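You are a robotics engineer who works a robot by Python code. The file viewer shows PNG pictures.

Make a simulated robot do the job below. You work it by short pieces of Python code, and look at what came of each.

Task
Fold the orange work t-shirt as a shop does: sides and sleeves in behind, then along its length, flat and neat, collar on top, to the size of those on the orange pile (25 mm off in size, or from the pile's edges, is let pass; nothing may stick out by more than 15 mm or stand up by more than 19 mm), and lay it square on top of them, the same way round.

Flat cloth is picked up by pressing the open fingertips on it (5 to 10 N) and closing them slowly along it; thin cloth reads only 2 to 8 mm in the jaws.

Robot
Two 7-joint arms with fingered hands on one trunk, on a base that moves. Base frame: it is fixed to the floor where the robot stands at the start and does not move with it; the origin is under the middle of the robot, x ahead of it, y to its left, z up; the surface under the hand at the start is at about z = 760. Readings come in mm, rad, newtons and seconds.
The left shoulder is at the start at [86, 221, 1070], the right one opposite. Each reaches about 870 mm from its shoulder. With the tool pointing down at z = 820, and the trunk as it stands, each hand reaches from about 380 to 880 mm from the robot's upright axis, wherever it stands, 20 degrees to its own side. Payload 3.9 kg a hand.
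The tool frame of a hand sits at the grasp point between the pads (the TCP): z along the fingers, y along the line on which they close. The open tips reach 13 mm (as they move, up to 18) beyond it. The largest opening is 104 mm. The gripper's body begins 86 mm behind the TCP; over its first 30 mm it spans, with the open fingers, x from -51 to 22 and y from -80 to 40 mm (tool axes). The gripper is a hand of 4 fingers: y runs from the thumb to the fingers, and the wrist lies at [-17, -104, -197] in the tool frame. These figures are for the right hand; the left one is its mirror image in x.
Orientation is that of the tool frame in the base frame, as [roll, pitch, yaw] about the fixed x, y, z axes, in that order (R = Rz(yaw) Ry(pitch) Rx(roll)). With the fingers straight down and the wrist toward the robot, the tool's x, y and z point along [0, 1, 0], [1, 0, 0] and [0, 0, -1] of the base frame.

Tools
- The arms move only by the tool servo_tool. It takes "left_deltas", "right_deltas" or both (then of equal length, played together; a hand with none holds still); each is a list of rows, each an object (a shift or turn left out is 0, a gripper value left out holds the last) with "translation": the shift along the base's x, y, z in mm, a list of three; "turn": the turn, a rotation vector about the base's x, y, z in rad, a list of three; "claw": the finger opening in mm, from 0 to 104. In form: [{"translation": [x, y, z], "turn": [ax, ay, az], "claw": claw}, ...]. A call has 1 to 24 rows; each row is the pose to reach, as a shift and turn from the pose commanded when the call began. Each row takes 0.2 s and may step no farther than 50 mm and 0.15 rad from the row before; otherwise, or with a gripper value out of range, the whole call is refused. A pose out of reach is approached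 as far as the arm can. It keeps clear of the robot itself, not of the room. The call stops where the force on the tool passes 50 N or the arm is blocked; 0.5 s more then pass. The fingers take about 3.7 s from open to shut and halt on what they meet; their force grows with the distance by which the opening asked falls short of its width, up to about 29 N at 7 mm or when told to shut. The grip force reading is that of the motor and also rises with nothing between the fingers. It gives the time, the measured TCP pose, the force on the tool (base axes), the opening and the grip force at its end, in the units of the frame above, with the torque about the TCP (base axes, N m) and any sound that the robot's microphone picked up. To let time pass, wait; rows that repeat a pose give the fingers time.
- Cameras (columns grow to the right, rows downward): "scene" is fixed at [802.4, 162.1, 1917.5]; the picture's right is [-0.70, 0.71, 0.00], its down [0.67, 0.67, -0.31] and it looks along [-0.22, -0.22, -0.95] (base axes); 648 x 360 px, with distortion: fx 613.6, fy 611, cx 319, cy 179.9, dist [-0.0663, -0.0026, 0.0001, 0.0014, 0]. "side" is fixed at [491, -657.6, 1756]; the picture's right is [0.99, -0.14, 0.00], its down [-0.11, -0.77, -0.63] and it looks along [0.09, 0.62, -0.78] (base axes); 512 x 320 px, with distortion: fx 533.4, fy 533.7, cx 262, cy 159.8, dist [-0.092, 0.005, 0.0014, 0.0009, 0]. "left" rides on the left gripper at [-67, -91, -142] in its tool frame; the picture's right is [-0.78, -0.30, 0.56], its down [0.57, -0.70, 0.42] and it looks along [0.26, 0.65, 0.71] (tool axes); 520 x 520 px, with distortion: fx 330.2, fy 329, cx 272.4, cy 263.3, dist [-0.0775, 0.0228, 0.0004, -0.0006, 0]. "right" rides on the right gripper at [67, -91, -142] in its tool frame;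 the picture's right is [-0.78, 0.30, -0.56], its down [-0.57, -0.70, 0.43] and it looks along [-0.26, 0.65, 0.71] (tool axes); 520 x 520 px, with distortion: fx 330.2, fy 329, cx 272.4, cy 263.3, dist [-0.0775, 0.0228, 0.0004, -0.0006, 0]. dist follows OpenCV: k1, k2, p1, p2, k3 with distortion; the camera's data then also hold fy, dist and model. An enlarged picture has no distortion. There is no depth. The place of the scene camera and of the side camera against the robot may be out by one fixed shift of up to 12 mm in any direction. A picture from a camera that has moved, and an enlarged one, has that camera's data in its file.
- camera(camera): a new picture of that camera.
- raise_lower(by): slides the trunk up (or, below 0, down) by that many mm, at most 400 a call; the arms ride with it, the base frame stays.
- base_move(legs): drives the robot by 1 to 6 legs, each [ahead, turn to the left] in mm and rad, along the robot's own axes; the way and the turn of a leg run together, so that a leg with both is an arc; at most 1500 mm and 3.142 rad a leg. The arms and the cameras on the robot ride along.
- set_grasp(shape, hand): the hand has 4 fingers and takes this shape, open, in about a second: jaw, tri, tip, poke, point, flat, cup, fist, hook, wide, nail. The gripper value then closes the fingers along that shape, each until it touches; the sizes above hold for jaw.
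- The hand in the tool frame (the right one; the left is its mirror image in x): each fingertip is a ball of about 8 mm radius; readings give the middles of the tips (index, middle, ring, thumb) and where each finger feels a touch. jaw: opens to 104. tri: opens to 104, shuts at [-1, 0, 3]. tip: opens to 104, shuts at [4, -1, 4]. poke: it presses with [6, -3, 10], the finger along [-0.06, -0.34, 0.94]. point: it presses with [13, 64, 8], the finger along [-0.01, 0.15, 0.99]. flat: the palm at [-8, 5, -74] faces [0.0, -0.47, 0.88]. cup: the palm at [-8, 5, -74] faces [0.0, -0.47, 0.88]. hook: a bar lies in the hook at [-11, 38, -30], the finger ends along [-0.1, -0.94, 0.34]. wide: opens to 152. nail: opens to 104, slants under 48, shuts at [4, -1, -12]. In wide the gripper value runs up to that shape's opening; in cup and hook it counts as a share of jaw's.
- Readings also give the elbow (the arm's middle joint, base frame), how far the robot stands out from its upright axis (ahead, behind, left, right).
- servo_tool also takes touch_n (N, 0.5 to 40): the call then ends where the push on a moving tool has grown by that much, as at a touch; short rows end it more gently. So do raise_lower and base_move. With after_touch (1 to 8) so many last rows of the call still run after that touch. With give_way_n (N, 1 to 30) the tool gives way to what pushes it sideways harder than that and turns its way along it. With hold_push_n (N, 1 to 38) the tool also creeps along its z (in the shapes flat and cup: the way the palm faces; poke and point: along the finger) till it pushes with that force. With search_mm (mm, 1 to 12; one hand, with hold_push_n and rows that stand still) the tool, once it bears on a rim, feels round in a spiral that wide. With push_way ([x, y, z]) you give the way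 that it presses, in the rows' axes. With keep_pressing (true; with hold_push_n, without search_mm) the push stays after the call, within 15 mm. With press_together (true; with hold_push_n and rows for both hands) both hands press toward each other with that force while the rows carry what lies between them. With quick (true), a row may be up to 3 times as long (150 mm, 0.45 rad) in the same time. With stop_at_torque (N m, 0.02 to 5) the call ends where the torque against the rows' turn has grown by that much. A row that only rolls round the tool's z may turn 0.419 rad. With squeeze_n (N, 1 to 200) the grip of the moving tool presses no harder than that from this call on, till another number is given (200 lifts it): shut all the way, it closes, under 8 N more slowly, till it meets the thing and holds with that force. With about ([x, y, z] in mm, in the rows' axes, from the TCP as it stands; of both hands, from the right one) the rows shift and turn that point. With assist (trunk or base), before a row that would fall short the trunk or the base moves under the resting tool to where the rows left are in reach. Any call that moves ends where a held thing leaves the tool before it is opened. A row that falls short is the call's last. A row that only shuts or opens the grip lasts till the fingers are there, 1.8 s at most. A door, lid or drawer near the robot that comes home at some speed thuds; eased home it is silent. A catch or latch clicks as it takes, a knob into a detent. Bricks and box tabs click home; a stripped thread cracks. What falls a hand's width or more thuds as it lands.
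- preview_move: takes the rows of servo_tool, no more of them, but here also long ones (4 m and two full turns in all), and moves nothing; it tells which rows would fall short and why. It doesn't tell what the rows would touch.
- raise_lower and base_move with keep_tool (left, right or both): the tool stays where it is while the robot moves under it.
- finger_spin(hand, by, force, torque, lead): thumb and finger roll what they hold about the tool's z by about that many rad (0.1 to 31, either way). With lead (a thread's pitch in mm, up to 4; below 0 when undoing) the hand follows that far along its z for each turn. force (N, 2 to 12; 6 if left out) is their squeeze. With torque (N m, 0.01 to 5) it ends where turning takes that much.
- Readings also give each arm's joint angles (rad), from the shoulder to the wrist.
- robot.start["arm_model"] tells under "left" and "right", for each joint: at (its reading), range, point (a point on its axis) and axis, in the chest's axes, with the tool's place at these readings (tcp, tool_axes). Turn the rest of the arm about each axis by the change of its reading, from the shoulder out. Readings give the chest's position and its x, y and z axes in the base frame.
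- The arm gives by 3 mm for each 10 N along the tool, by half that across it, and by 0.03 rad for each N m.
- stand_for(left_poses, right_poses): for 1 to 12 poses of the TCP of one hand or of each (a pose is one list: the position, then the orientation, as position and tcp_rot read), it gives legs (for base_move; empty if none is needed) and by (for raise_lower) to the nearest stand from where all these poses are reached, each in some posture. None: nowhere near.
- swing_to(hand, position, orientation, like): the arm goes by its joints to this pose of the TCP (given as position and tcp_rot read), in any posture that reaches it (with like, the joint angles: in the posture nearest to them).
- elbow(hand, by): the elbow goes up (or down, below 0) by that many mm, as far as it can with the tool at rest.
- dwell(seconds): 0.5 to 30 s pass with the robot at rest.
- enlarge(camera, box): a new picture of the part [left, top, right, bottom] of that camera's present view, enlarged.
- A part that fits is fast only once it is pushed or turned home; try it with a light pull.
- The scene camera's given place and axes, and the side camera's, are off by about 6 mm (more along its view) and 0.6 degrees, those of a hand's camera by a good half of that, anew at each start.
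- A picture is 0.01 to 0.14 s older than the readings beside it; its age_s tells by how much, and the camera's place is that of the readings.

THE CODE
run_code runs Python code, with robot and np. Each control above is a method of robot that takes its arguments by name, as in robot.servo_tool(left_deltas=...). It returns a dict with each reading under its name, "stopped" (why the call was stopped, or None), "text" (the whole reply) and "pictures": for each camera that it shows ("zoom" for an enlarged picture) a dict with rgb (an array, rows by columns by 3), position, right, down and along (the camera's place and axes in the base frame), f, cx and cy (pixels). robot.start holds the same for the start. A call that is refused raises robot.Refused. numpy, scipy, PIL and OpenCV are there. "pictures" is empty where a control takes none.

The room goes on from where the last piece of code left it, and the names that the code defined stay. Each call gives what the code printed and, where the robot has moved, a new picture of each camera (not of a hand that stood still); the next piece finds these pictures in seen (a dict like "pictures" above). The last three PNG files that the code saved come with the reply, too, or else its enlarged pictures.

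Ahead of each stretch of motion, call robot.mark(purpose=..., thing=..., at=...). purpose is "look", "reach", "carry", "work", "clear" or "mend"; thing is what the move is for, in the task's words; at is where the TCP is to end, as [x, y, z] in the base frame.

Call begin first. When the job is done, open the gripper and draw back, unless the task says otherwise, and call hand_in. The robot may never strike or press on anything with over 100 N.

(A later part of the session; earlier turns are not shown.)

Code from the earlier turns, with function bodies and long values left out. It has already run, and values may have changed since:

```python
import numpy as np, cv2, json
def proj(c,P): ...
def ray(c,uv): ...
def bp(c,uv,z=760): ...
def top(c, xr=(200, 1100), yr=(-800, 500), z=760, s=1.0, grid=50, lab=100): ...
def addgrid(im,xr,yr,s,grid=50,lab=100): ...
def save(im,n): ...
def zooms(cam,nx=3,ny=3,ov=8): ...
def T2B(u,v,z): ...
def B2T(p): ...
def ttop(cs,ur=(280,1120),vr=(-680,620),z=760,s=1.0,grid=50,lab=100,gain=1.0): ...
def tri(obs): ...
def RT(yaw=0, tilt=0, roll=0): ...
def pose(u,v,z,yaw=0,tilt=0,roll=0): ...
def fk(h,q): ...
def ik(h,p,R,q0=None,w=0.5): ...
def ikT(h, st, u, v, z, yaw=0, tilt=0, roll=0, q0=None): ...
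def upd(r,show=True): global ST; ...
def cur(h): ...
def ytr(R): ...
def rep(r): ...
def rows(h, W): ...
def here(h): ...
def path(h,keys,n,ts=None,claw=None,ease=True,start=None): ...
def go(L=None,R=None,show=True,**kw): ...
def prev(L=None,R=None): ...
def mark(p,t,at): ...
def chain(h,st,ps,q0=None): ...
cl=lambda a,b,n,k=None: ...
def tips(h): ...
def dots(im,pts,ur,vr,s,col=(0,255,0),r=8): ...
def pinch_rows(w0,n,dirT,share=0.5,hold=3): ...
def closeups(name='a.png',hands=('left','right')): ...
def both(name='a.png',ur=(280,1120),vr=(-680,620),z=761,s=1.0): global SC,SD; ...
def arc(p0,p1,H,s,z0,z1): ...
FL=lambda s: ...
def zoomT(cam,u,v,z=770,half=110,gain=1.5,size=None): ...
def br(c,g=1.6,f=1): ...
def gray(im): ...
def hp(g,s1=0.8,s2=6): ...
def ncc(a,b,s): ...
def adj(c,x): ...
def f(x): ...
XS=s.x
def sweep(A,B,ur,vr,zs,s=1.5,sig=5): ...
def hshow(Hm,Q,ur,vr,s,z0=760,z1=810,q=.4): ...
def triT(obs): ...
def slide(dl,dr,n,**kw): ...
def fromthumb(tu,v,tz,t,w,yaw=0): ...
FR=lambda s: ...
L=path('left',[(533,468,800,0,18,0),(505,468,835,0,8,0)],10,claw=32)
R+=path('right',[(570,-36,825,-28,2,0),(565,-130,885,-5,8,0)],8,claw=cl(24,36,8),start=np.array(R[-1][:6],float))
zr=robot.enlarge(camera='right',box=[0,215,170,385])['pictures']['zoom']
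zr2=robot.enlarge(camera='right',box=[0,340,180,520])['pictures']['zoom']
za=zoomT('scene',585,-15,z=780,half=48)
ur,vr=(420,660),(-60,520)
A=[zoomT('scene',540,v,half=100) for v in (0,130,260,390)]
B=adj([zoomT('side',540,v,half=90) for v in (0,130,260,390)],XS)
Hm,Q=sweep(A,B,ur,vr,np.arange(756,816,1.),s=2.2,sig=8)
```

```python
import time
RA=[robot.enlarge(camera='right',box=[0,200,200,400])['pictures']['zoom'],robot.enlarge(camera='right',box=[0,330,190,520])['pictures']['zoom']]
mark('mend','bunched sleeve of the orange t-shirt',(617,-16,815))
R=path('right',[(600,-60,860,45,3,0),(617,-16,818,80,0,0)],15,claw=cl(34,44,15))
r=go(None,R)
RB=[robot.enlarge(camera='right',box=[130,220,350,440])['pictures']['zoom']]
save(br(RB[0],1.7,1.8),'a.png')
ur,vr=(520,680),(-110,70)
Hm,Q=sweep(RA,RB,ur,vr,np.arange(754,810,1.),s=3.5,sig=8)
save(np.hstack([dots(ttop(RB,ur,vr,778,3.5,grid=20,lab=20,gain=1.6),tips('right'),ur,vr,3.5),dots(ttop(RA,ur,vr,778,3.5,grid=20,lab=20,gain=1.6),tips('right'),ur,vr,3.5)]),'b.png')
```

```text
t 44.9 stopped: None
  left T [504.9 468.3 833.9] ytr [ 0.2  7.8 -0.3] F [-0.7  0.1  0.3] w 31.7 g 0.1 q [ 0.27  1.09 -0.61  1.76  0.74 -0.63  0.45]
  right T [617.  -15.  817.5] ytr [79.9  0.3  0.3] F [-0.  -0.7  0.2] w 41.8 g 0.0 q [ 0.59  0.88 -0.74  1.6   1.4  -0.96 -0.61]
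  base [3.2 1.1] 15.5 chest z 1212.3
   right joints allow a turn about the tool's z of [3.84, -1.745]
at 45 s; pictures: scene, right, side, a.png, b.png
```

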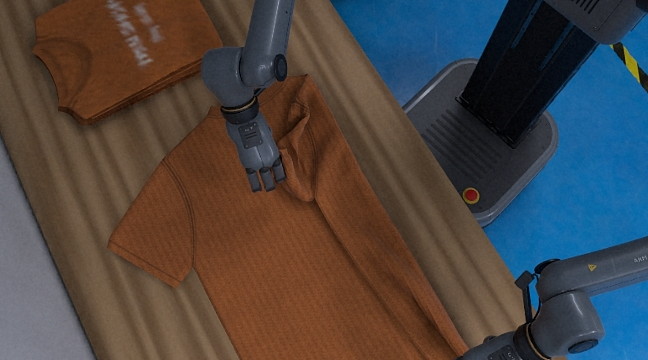

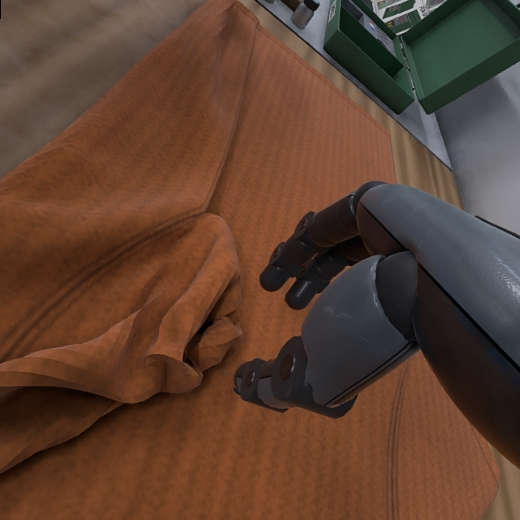

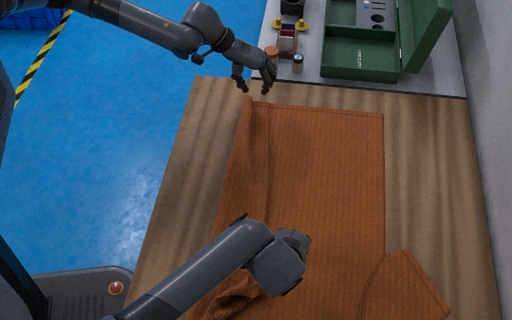

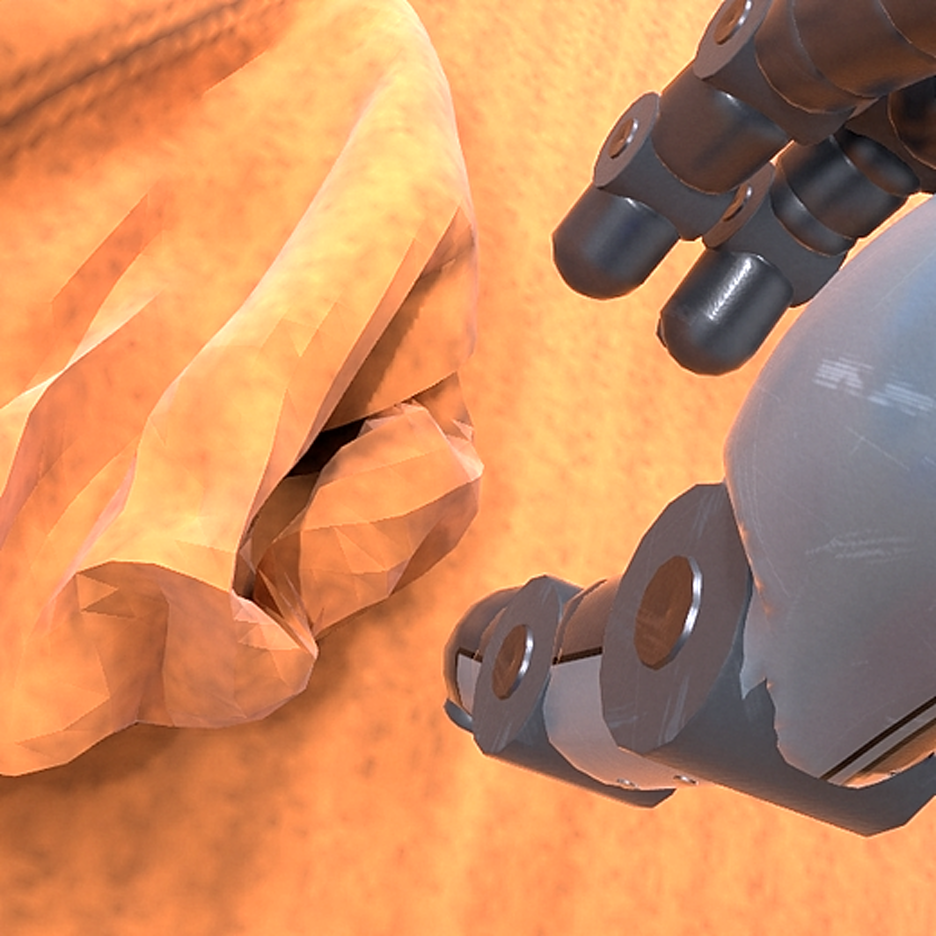

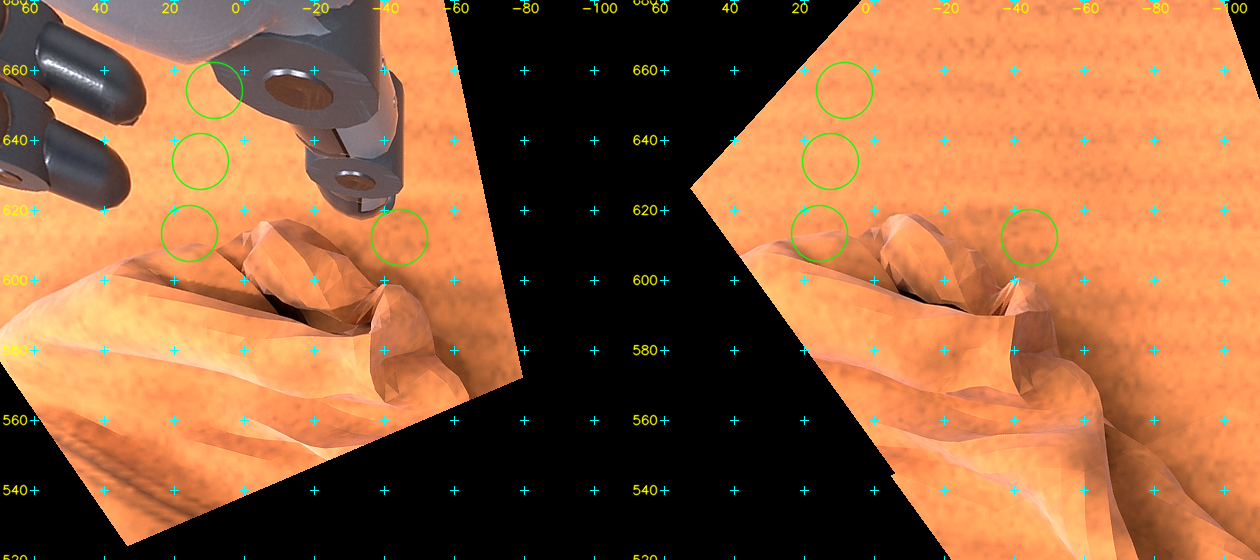

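```python
mark('mend','bunched sleeve of the orange t-shirt',(652,-22,795))
R=path('right',[(613,-13,778,80,0,0)],5,claw=38)
R+=[(613-0.3*i,-13,778,80,0,0,max(0,38-5.4*i)) for i in range(1,8)]+[(611,-13,778,80,0,0,0)]*2
r=go(None,R)
R=path('right',[(622,-16,792,80,0,0),(652,-24,800,80,0,0)],7)
r=go(None,R)
RB=[robot.enlarge(camera='right',box=[40,200,340,500])['pictures']['zoom']]
save(br(RB[0],1.6,1.8),'a.png')
za=zoomT('scene',570,-30,half=100);save(br(za,1.8,2),'b.png')
```

```text
t 48.7 stopped: None
  left T [504.9 468.3 834.1] ytr [ 0.2  7.8 -0.3] F [-0.5  0.2  0.3] w 31.7 g 0.0 q [ 0.27  1.09 -0.61  1.76  0.74 -0.63  0.45]
  right T [611.  -13.1 777.7] ytr [80. -0.  0.] F [ 0.2 -0.3  0.1] w 3.6 g 28.4 q [ 0.56  0.82 -0.78  1.54  1.36 -0.91 -0.65]
  base [3.2 1.1] 15.5 chest z 1212.3
   right joints allow a turn about the tool's z of [3.665, -1.396]
t 50.5 stopped: None
  left T [504.9 468.3 834. ] ytr [ 0.2  7.8 -0.3] F [-0.6  0.2  0.1] w 31.7 g 0.0 q [ 0.27  1.09 -0.61  1.76  0.74 -0.63  0.45]
  right T [652.1 -24.3 800.2] ytr [79.9 -0.1  0.1] F [-0.3 -0.2 -0.1] w 3.6 g 29.0 q [ 0.65  0.8  -0.74  1.4   1.45 -0.98 -0.75]
  base [3.2 1.1] 15.5 chest z 1212.3
   right joints allow a turn about the tool's z of [3.316, -0.873]
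at 51 s; pictures: scene, right, side, a.png, b.png
```

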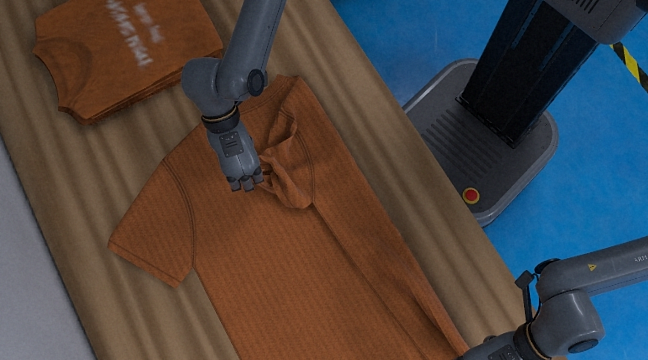

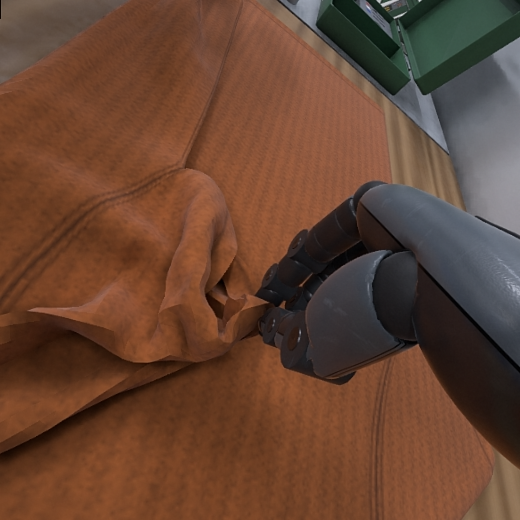

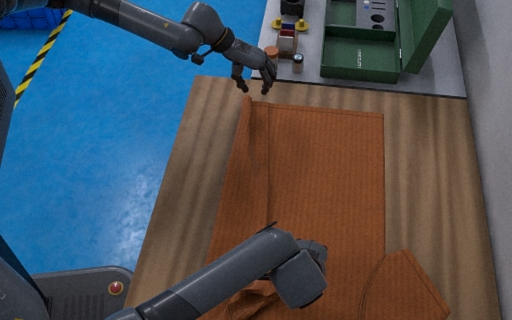

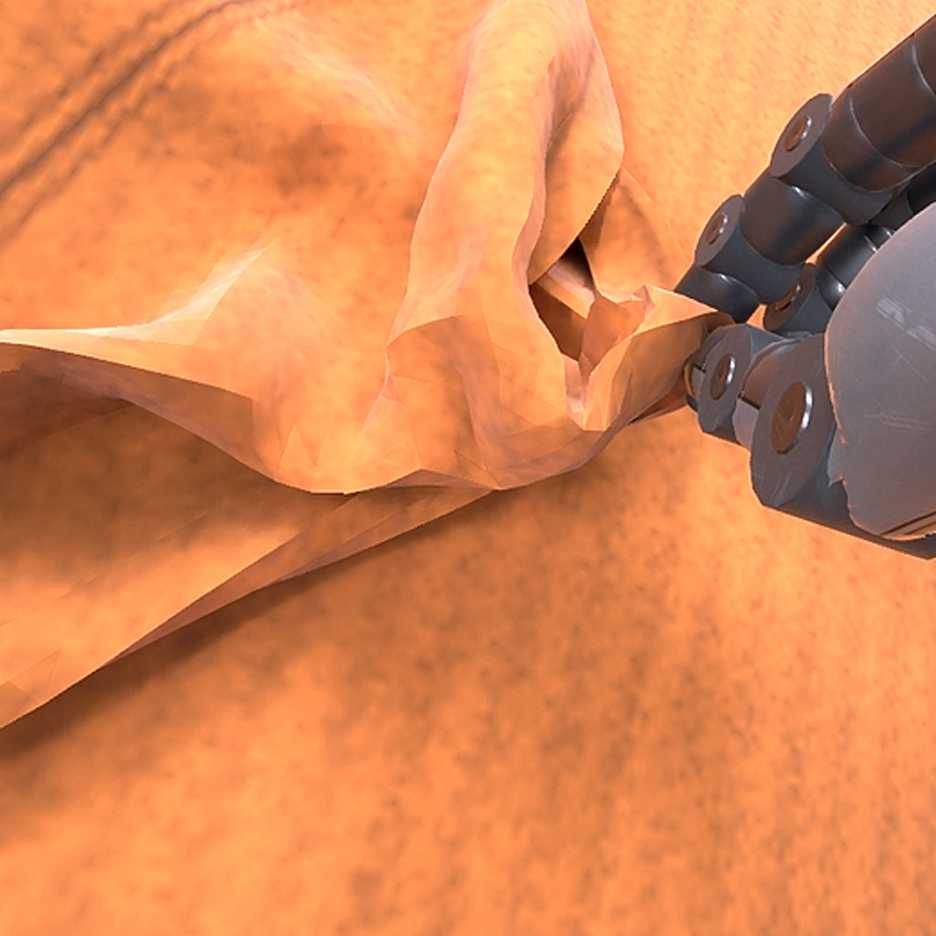

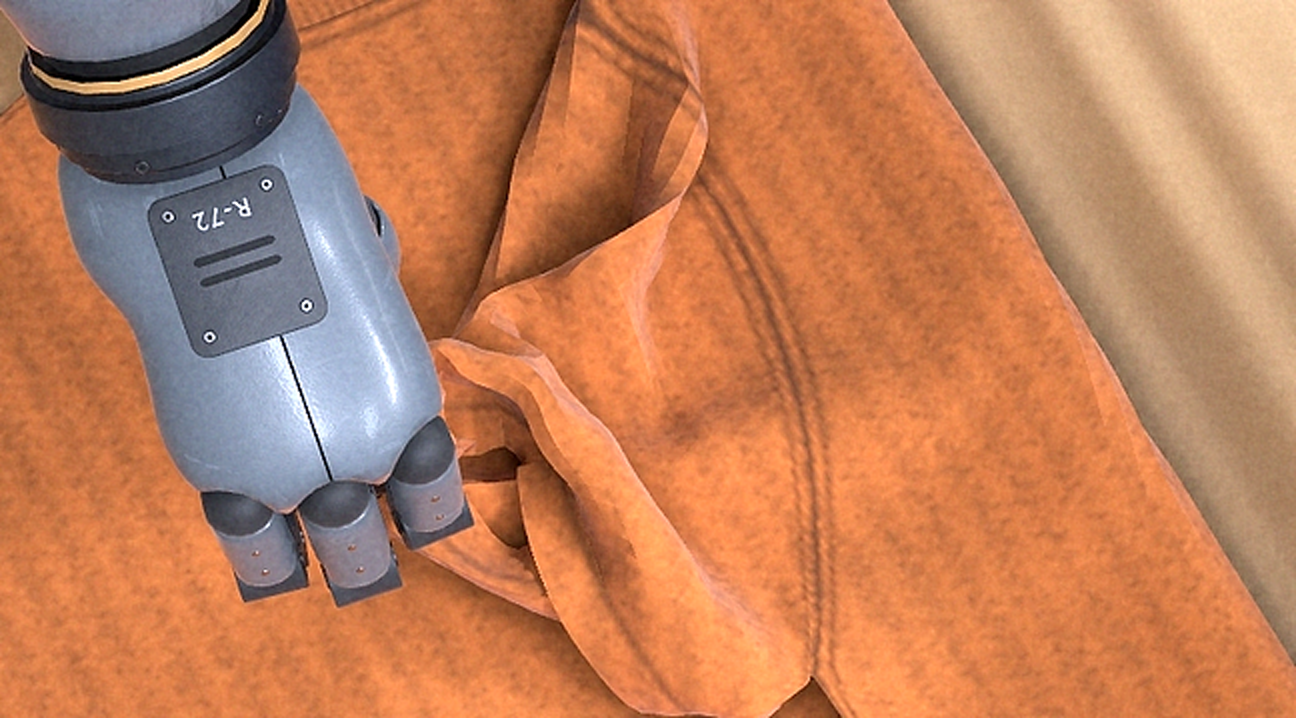

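```python
both(ur=(380,760),vr=(-260,540),s=1.7)
```

```text
at 51 s; pictures: a.png, b.png
```

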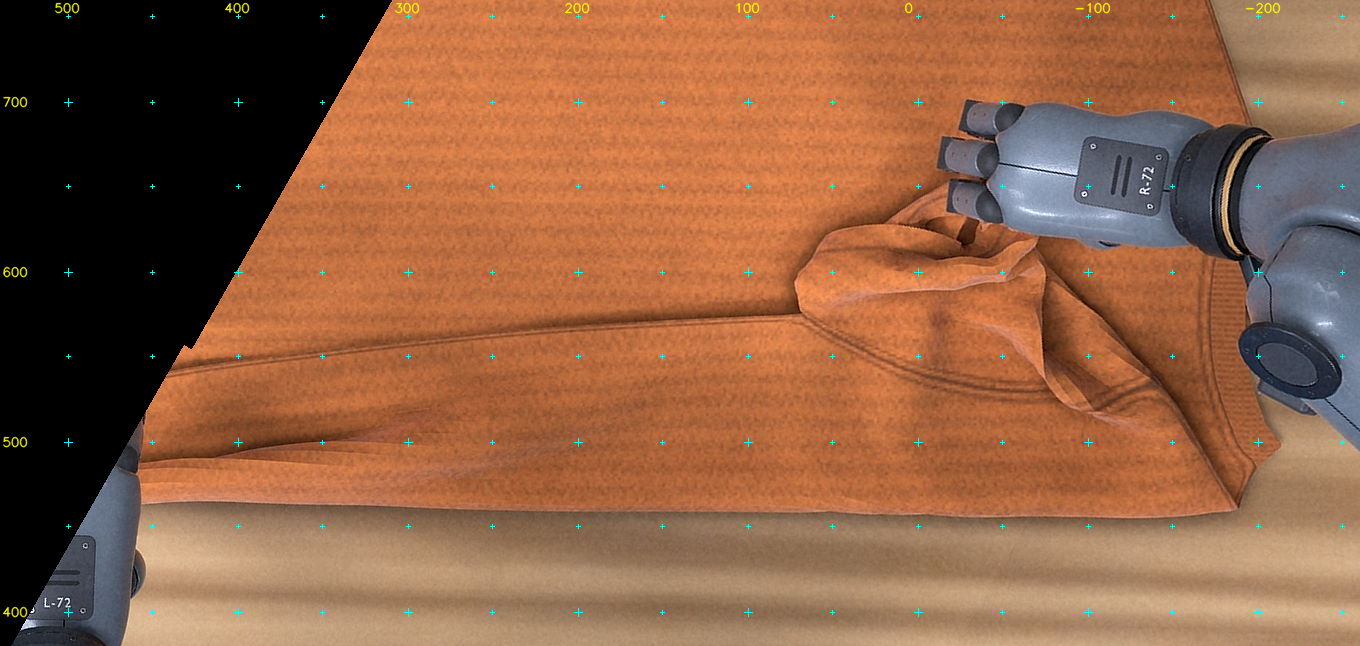

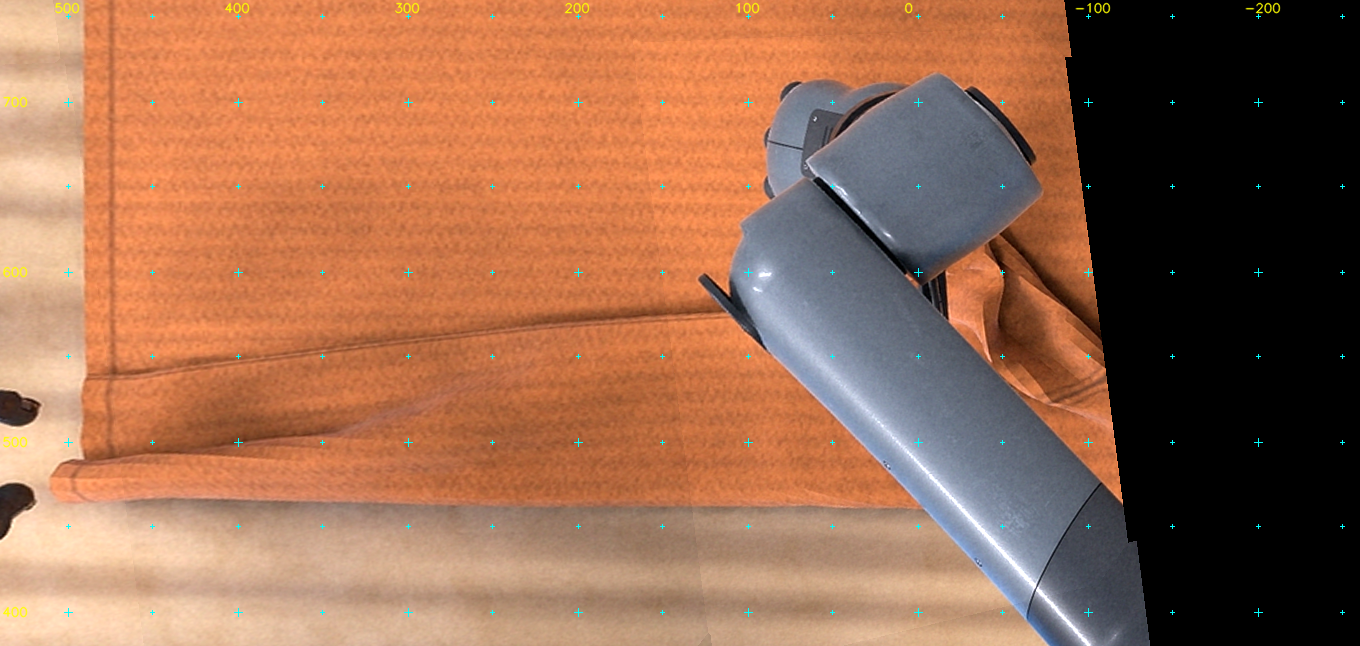

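```python
def spread_rows(w0,w1,n,yaw,share,extra=1):
    # share +0.5: thumb stays, fingers stroke;  -0.5: fingers stay, thumb strokes
    d=np.array([np.cos(np.radians(yaw)),np.sin(np.radians(yaw))]);out=[]
    for i in range(1,n+1):
        w=w0+(w1-w0)*i/n;k=(w-w0)*share
        out.append({'translation':[float(x) for x in T2B(d[0]*k,d[1]*k,0)],'claw':float(w)})
    return out+[dict(out[-1])]*extra
mark('mend','sleeve and near fold of the orange t-shirt',(660,-26,776))
L=path('left',[(524,448,812,0,2,0),(526,445,783,0,0,0)],7,claw=cl(32,12,7))
R=path('right',[(660,-26,781,80,0,0)],7)
go(L,R,show=False)
a=spread_rows(12,78,13,0,-0.5);b=spread_rows(3,50,13,80,0.0)
z=lambda w:[{'translation':[0,0,0]}]*3
r=upd(robot.servo_tool(left_deltas=z(0)+a,right_deltas=z(0)+b,hold_push_n=4))
RB=[robot.enlarge(camera='right',box=[40,200,340,500])['pictures']['zoom']]
zl=robot.enlarge(camera='left',box=[200,200,520,520])['pictures']['zoom']
save(np.hstack([br(zl,1.7,1.4),br(RB[0],1.5,1.4)]),'c.png')
both(ur=(380,760),vr=(-260,540),s=1.7)
```

```text
t 56.4 stopped: None
  left T [492.3 444.4 778.1] ytr [ 0.1 -0.2  0.2] F [-0.6 -0.1  4.7] w 44.3 g 11.6 q [ 0.32  0.99 -0.71  1.67  0.71 -0.73  0.44]
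  right T [659.1 -26.4 768.7] ytr [79.9  0.2  0. ] F [ 0.3 -1.   4.1] w 51.8 g 16.6 q [ 0.66  0.72 -0.74  1.26  1.46 -0.96 -0.85]
  base [3.2 1.1] 15.5 chest z 1212.3
   left joints allow a turn about the tool's z of [1.745, -2.793]
   right joints allow a turn about the tool's z of [2.967, -0.698]
at 57 s; pictures: scene, right, left, side, c.png, a.png, b.png
```

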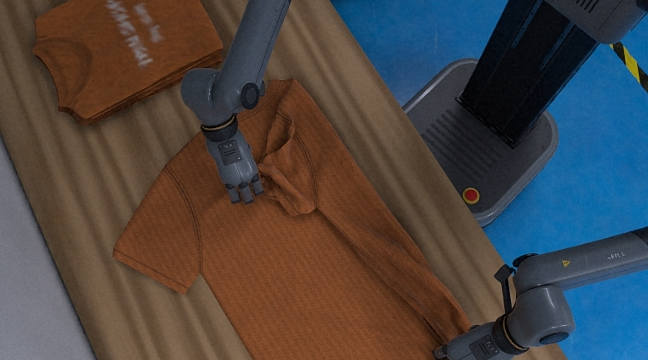

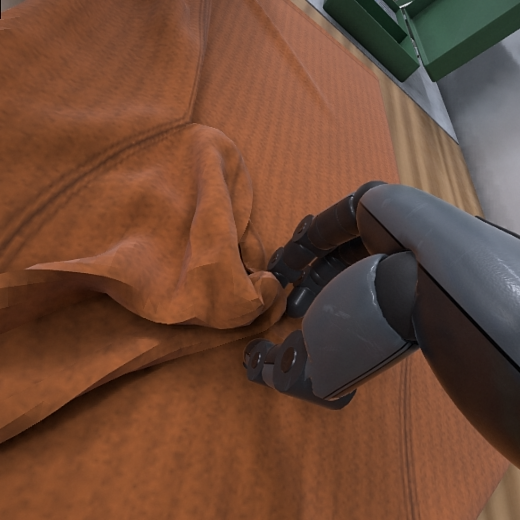

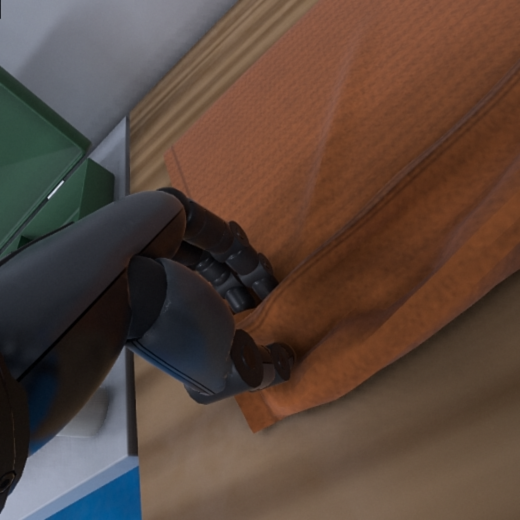

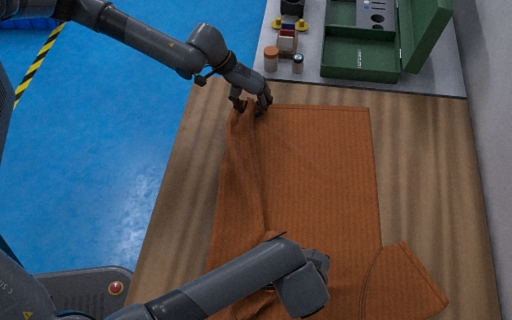

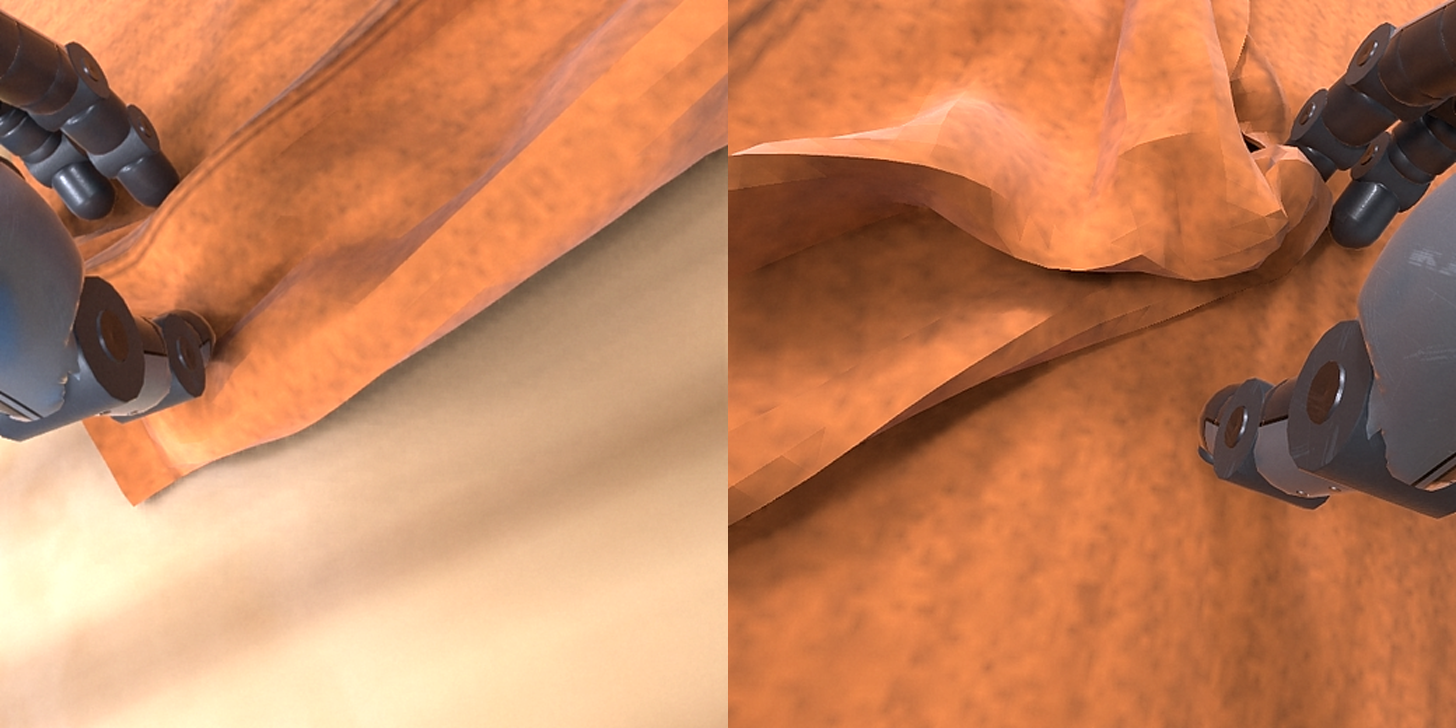

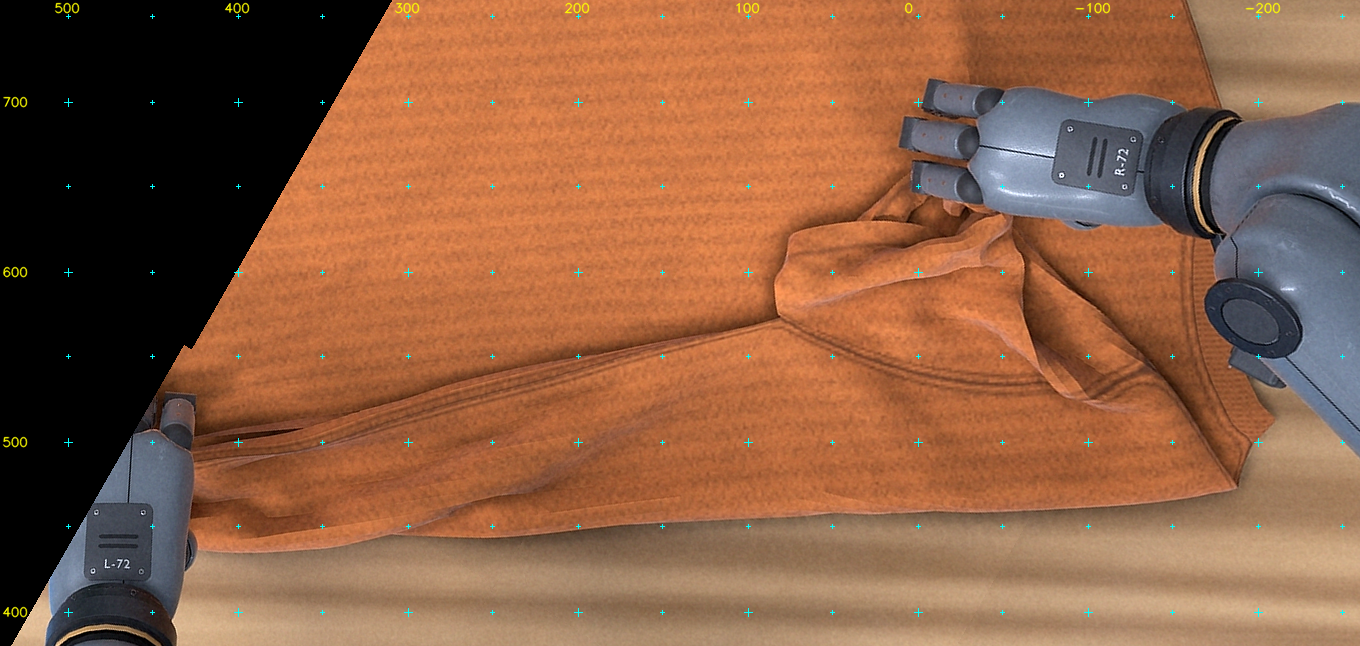

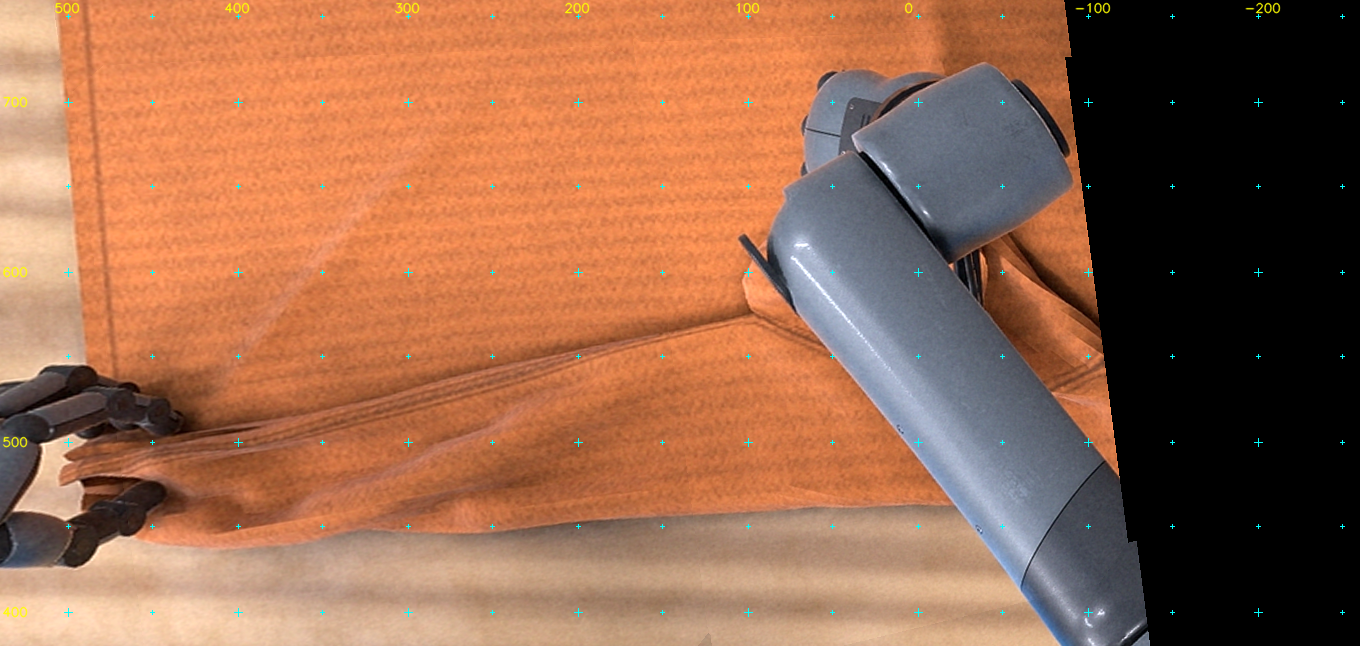

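```python
zl=robot.enlarge(camera='left',box=[200,260,380,440])['pictures']['zoom']
zb=zoomT('side',480,460,z=775,half=45)
save(br(zl,1.9,1.6),'a.png');save(br(zb,1.7,2),'b.png')
print(tips('left'),tips('right'))
print(r['text'])
```

```text
[[523.16433812 434.00738997 773.04705907]
 [532.54085664 455.81498539 774.10047378]
 [535.72328814 477.80801555 776.87693814]
 [469.95939219 444.33222676 775.37975583]] [[654.98859357   9.59001475 765.3246874 ]
 [675.80658314   5.57249703 764.92361219]
 [696.00781247  -1.90190593 767.70994206]
 [653.41695143 -58.99978485 765.08110601]]
time_s: 56.4
left_position: [592.1, 298.8, 778.1]
left_tcp_rot: [-3.138, -0.004, 1.305]
left_force: [-0.6, 0.1, 4.7]
left_moment: [0.0, 0.03, 0.0]
left_gripper_width: 44.3
left_grasp_force: 11.6
left_shape: jaw
left_fingertips: [[-10.5, 30.9, 4.9], [11.3, 40.3, 3.9], [33.3, 43.5, 1.2], [-0.1, -22.3, 2.8]]
left_joint angles: [0.323, 0.986, -0.71, 1.672, 0.712, -0.728, 0.442]
left_elbow: [173.0, 446.9, 1056.0]
right_position: [628.8, -199.4, 768.7]
right_tcp_rot: [3.138, 0.0, 2.698]
right_force: [0.0, -1.0, 4.1]
right_moment: [0.18, -0.02, 0.0]
right_gripper_width: 51.8
right_grasp_force: 16.6
right_shape: jaw
right_fingertips: [[10.4, 34.7, 3.5], [-10.8, 34.4, 3.9], [-32.0, 30.6, 1.1], [-0.1, -33.1, 3.5]]
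right_joint angles: [0.665, 0.724, -0.745, 1.258, 1.459, -0.955, -0.85]
right_elbow: [267.9, -376.9, 1055.0]
left joints allow a turn about the tool's z of: [1.745, -2.793]
right joints allow a turn about the tool's z of: [2.967, -0.698]
trunk travel left (down, up): [-665.0, 275.0]
robot x, y, heading: [3.4, 0.2, 0.003]
stands out: [700.0, 240.0, 530.0, 460.0]
chest position: [-1.6, -0.6, 1212.3]
chest axes: [[1.0, 0.0002, 0.0014], [-0.0002, 1.0, 0.0005], [-0.0014, -0.0005, 1.0]]
at 57 s; pictures: a.png, b.png
```

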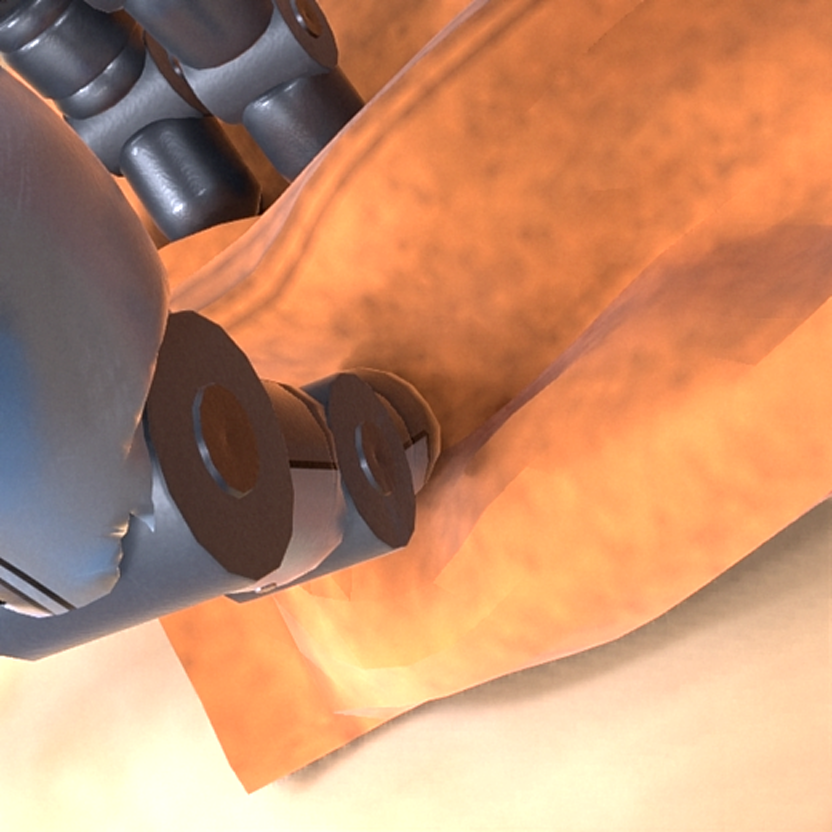

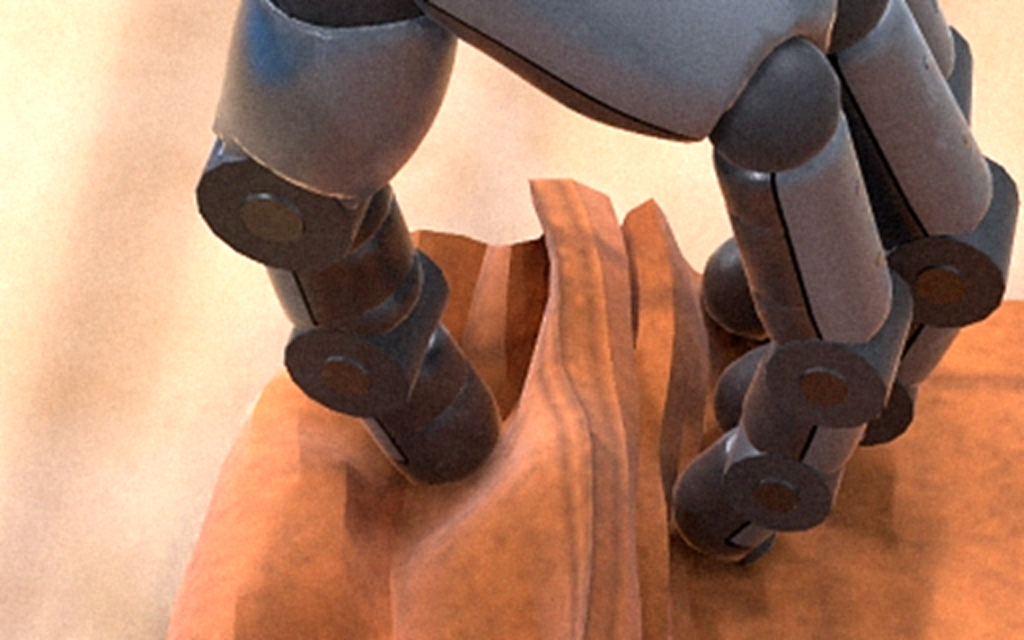

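```python
mark('mend','near side and sleeve of the orange t-shirt',(665,-30,815))
L=[(493,445,783,0,0,0,46),(495,446,792,0,0,0,46),(496,450,804,0,0,0,42),(494,456,812,0,0,0,37),(493,460,815,0,0,0,32),(492,462,815,0,0,0,27),(492,462,815,0,0,0,24)]
R=[(659,-26,774,80,0,0,51),(660,-26,785,80,0,0,51),(663,-27,798,78,0,0,48),(667,-28,809,75,0,0,44),(670,-29,815,72,0,0,40),(672,-30,817,70,0,0,40),(672,-30,817,70,0,0,40)]
r=go(L,R)
RB=[robot.enlarge(camera='right',box=[90,230,290,430])['pictures']['zoom']]
zl=robot.enlarge(camera='left',box=[200,240,400,440])['pictures']['zoom']
save(np.hstack([br(zl,1.8,1.5),br(RB[0],1.6,1.5)]),'c.png')
zb=zoomT('side',480,450,z=775,half=55);save(br(zb,1.7,2),'b.png')
za=zoomT('scene',610,-10,z=780,half=70);save(br(za,1.8,2),'a.png')
```

```text
t 59.2 stopped: None
  left T [492.9 461.9 811.5] ytr [ 0.   0.5 -0.1] F [-0.4  0.1  0.2] w 24.1 g 0.1 q [ 0.33  1.06 -0.66  1.73  0.8  -0.75  0.41]
  right T [672.9 -29.6 815.1] ytr [70.4 -0.4  0. ] F [ 0.1 -0.3 -0.1] w 40.0 g 0.0 q [ 0.66  0.81 -0.73  1.41  1.35 -0.94 -0.55]
  base [3.2 1.1] 15.5 chest z 1212.4
   left joints allow a turn about the tool's z of [1.92, -2.967]
   right joints allow a turn about the tool's z of [2.967, -0.873]
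at 59 s; pictures: scene, right, left, side, c.png, b.png, a.png
```

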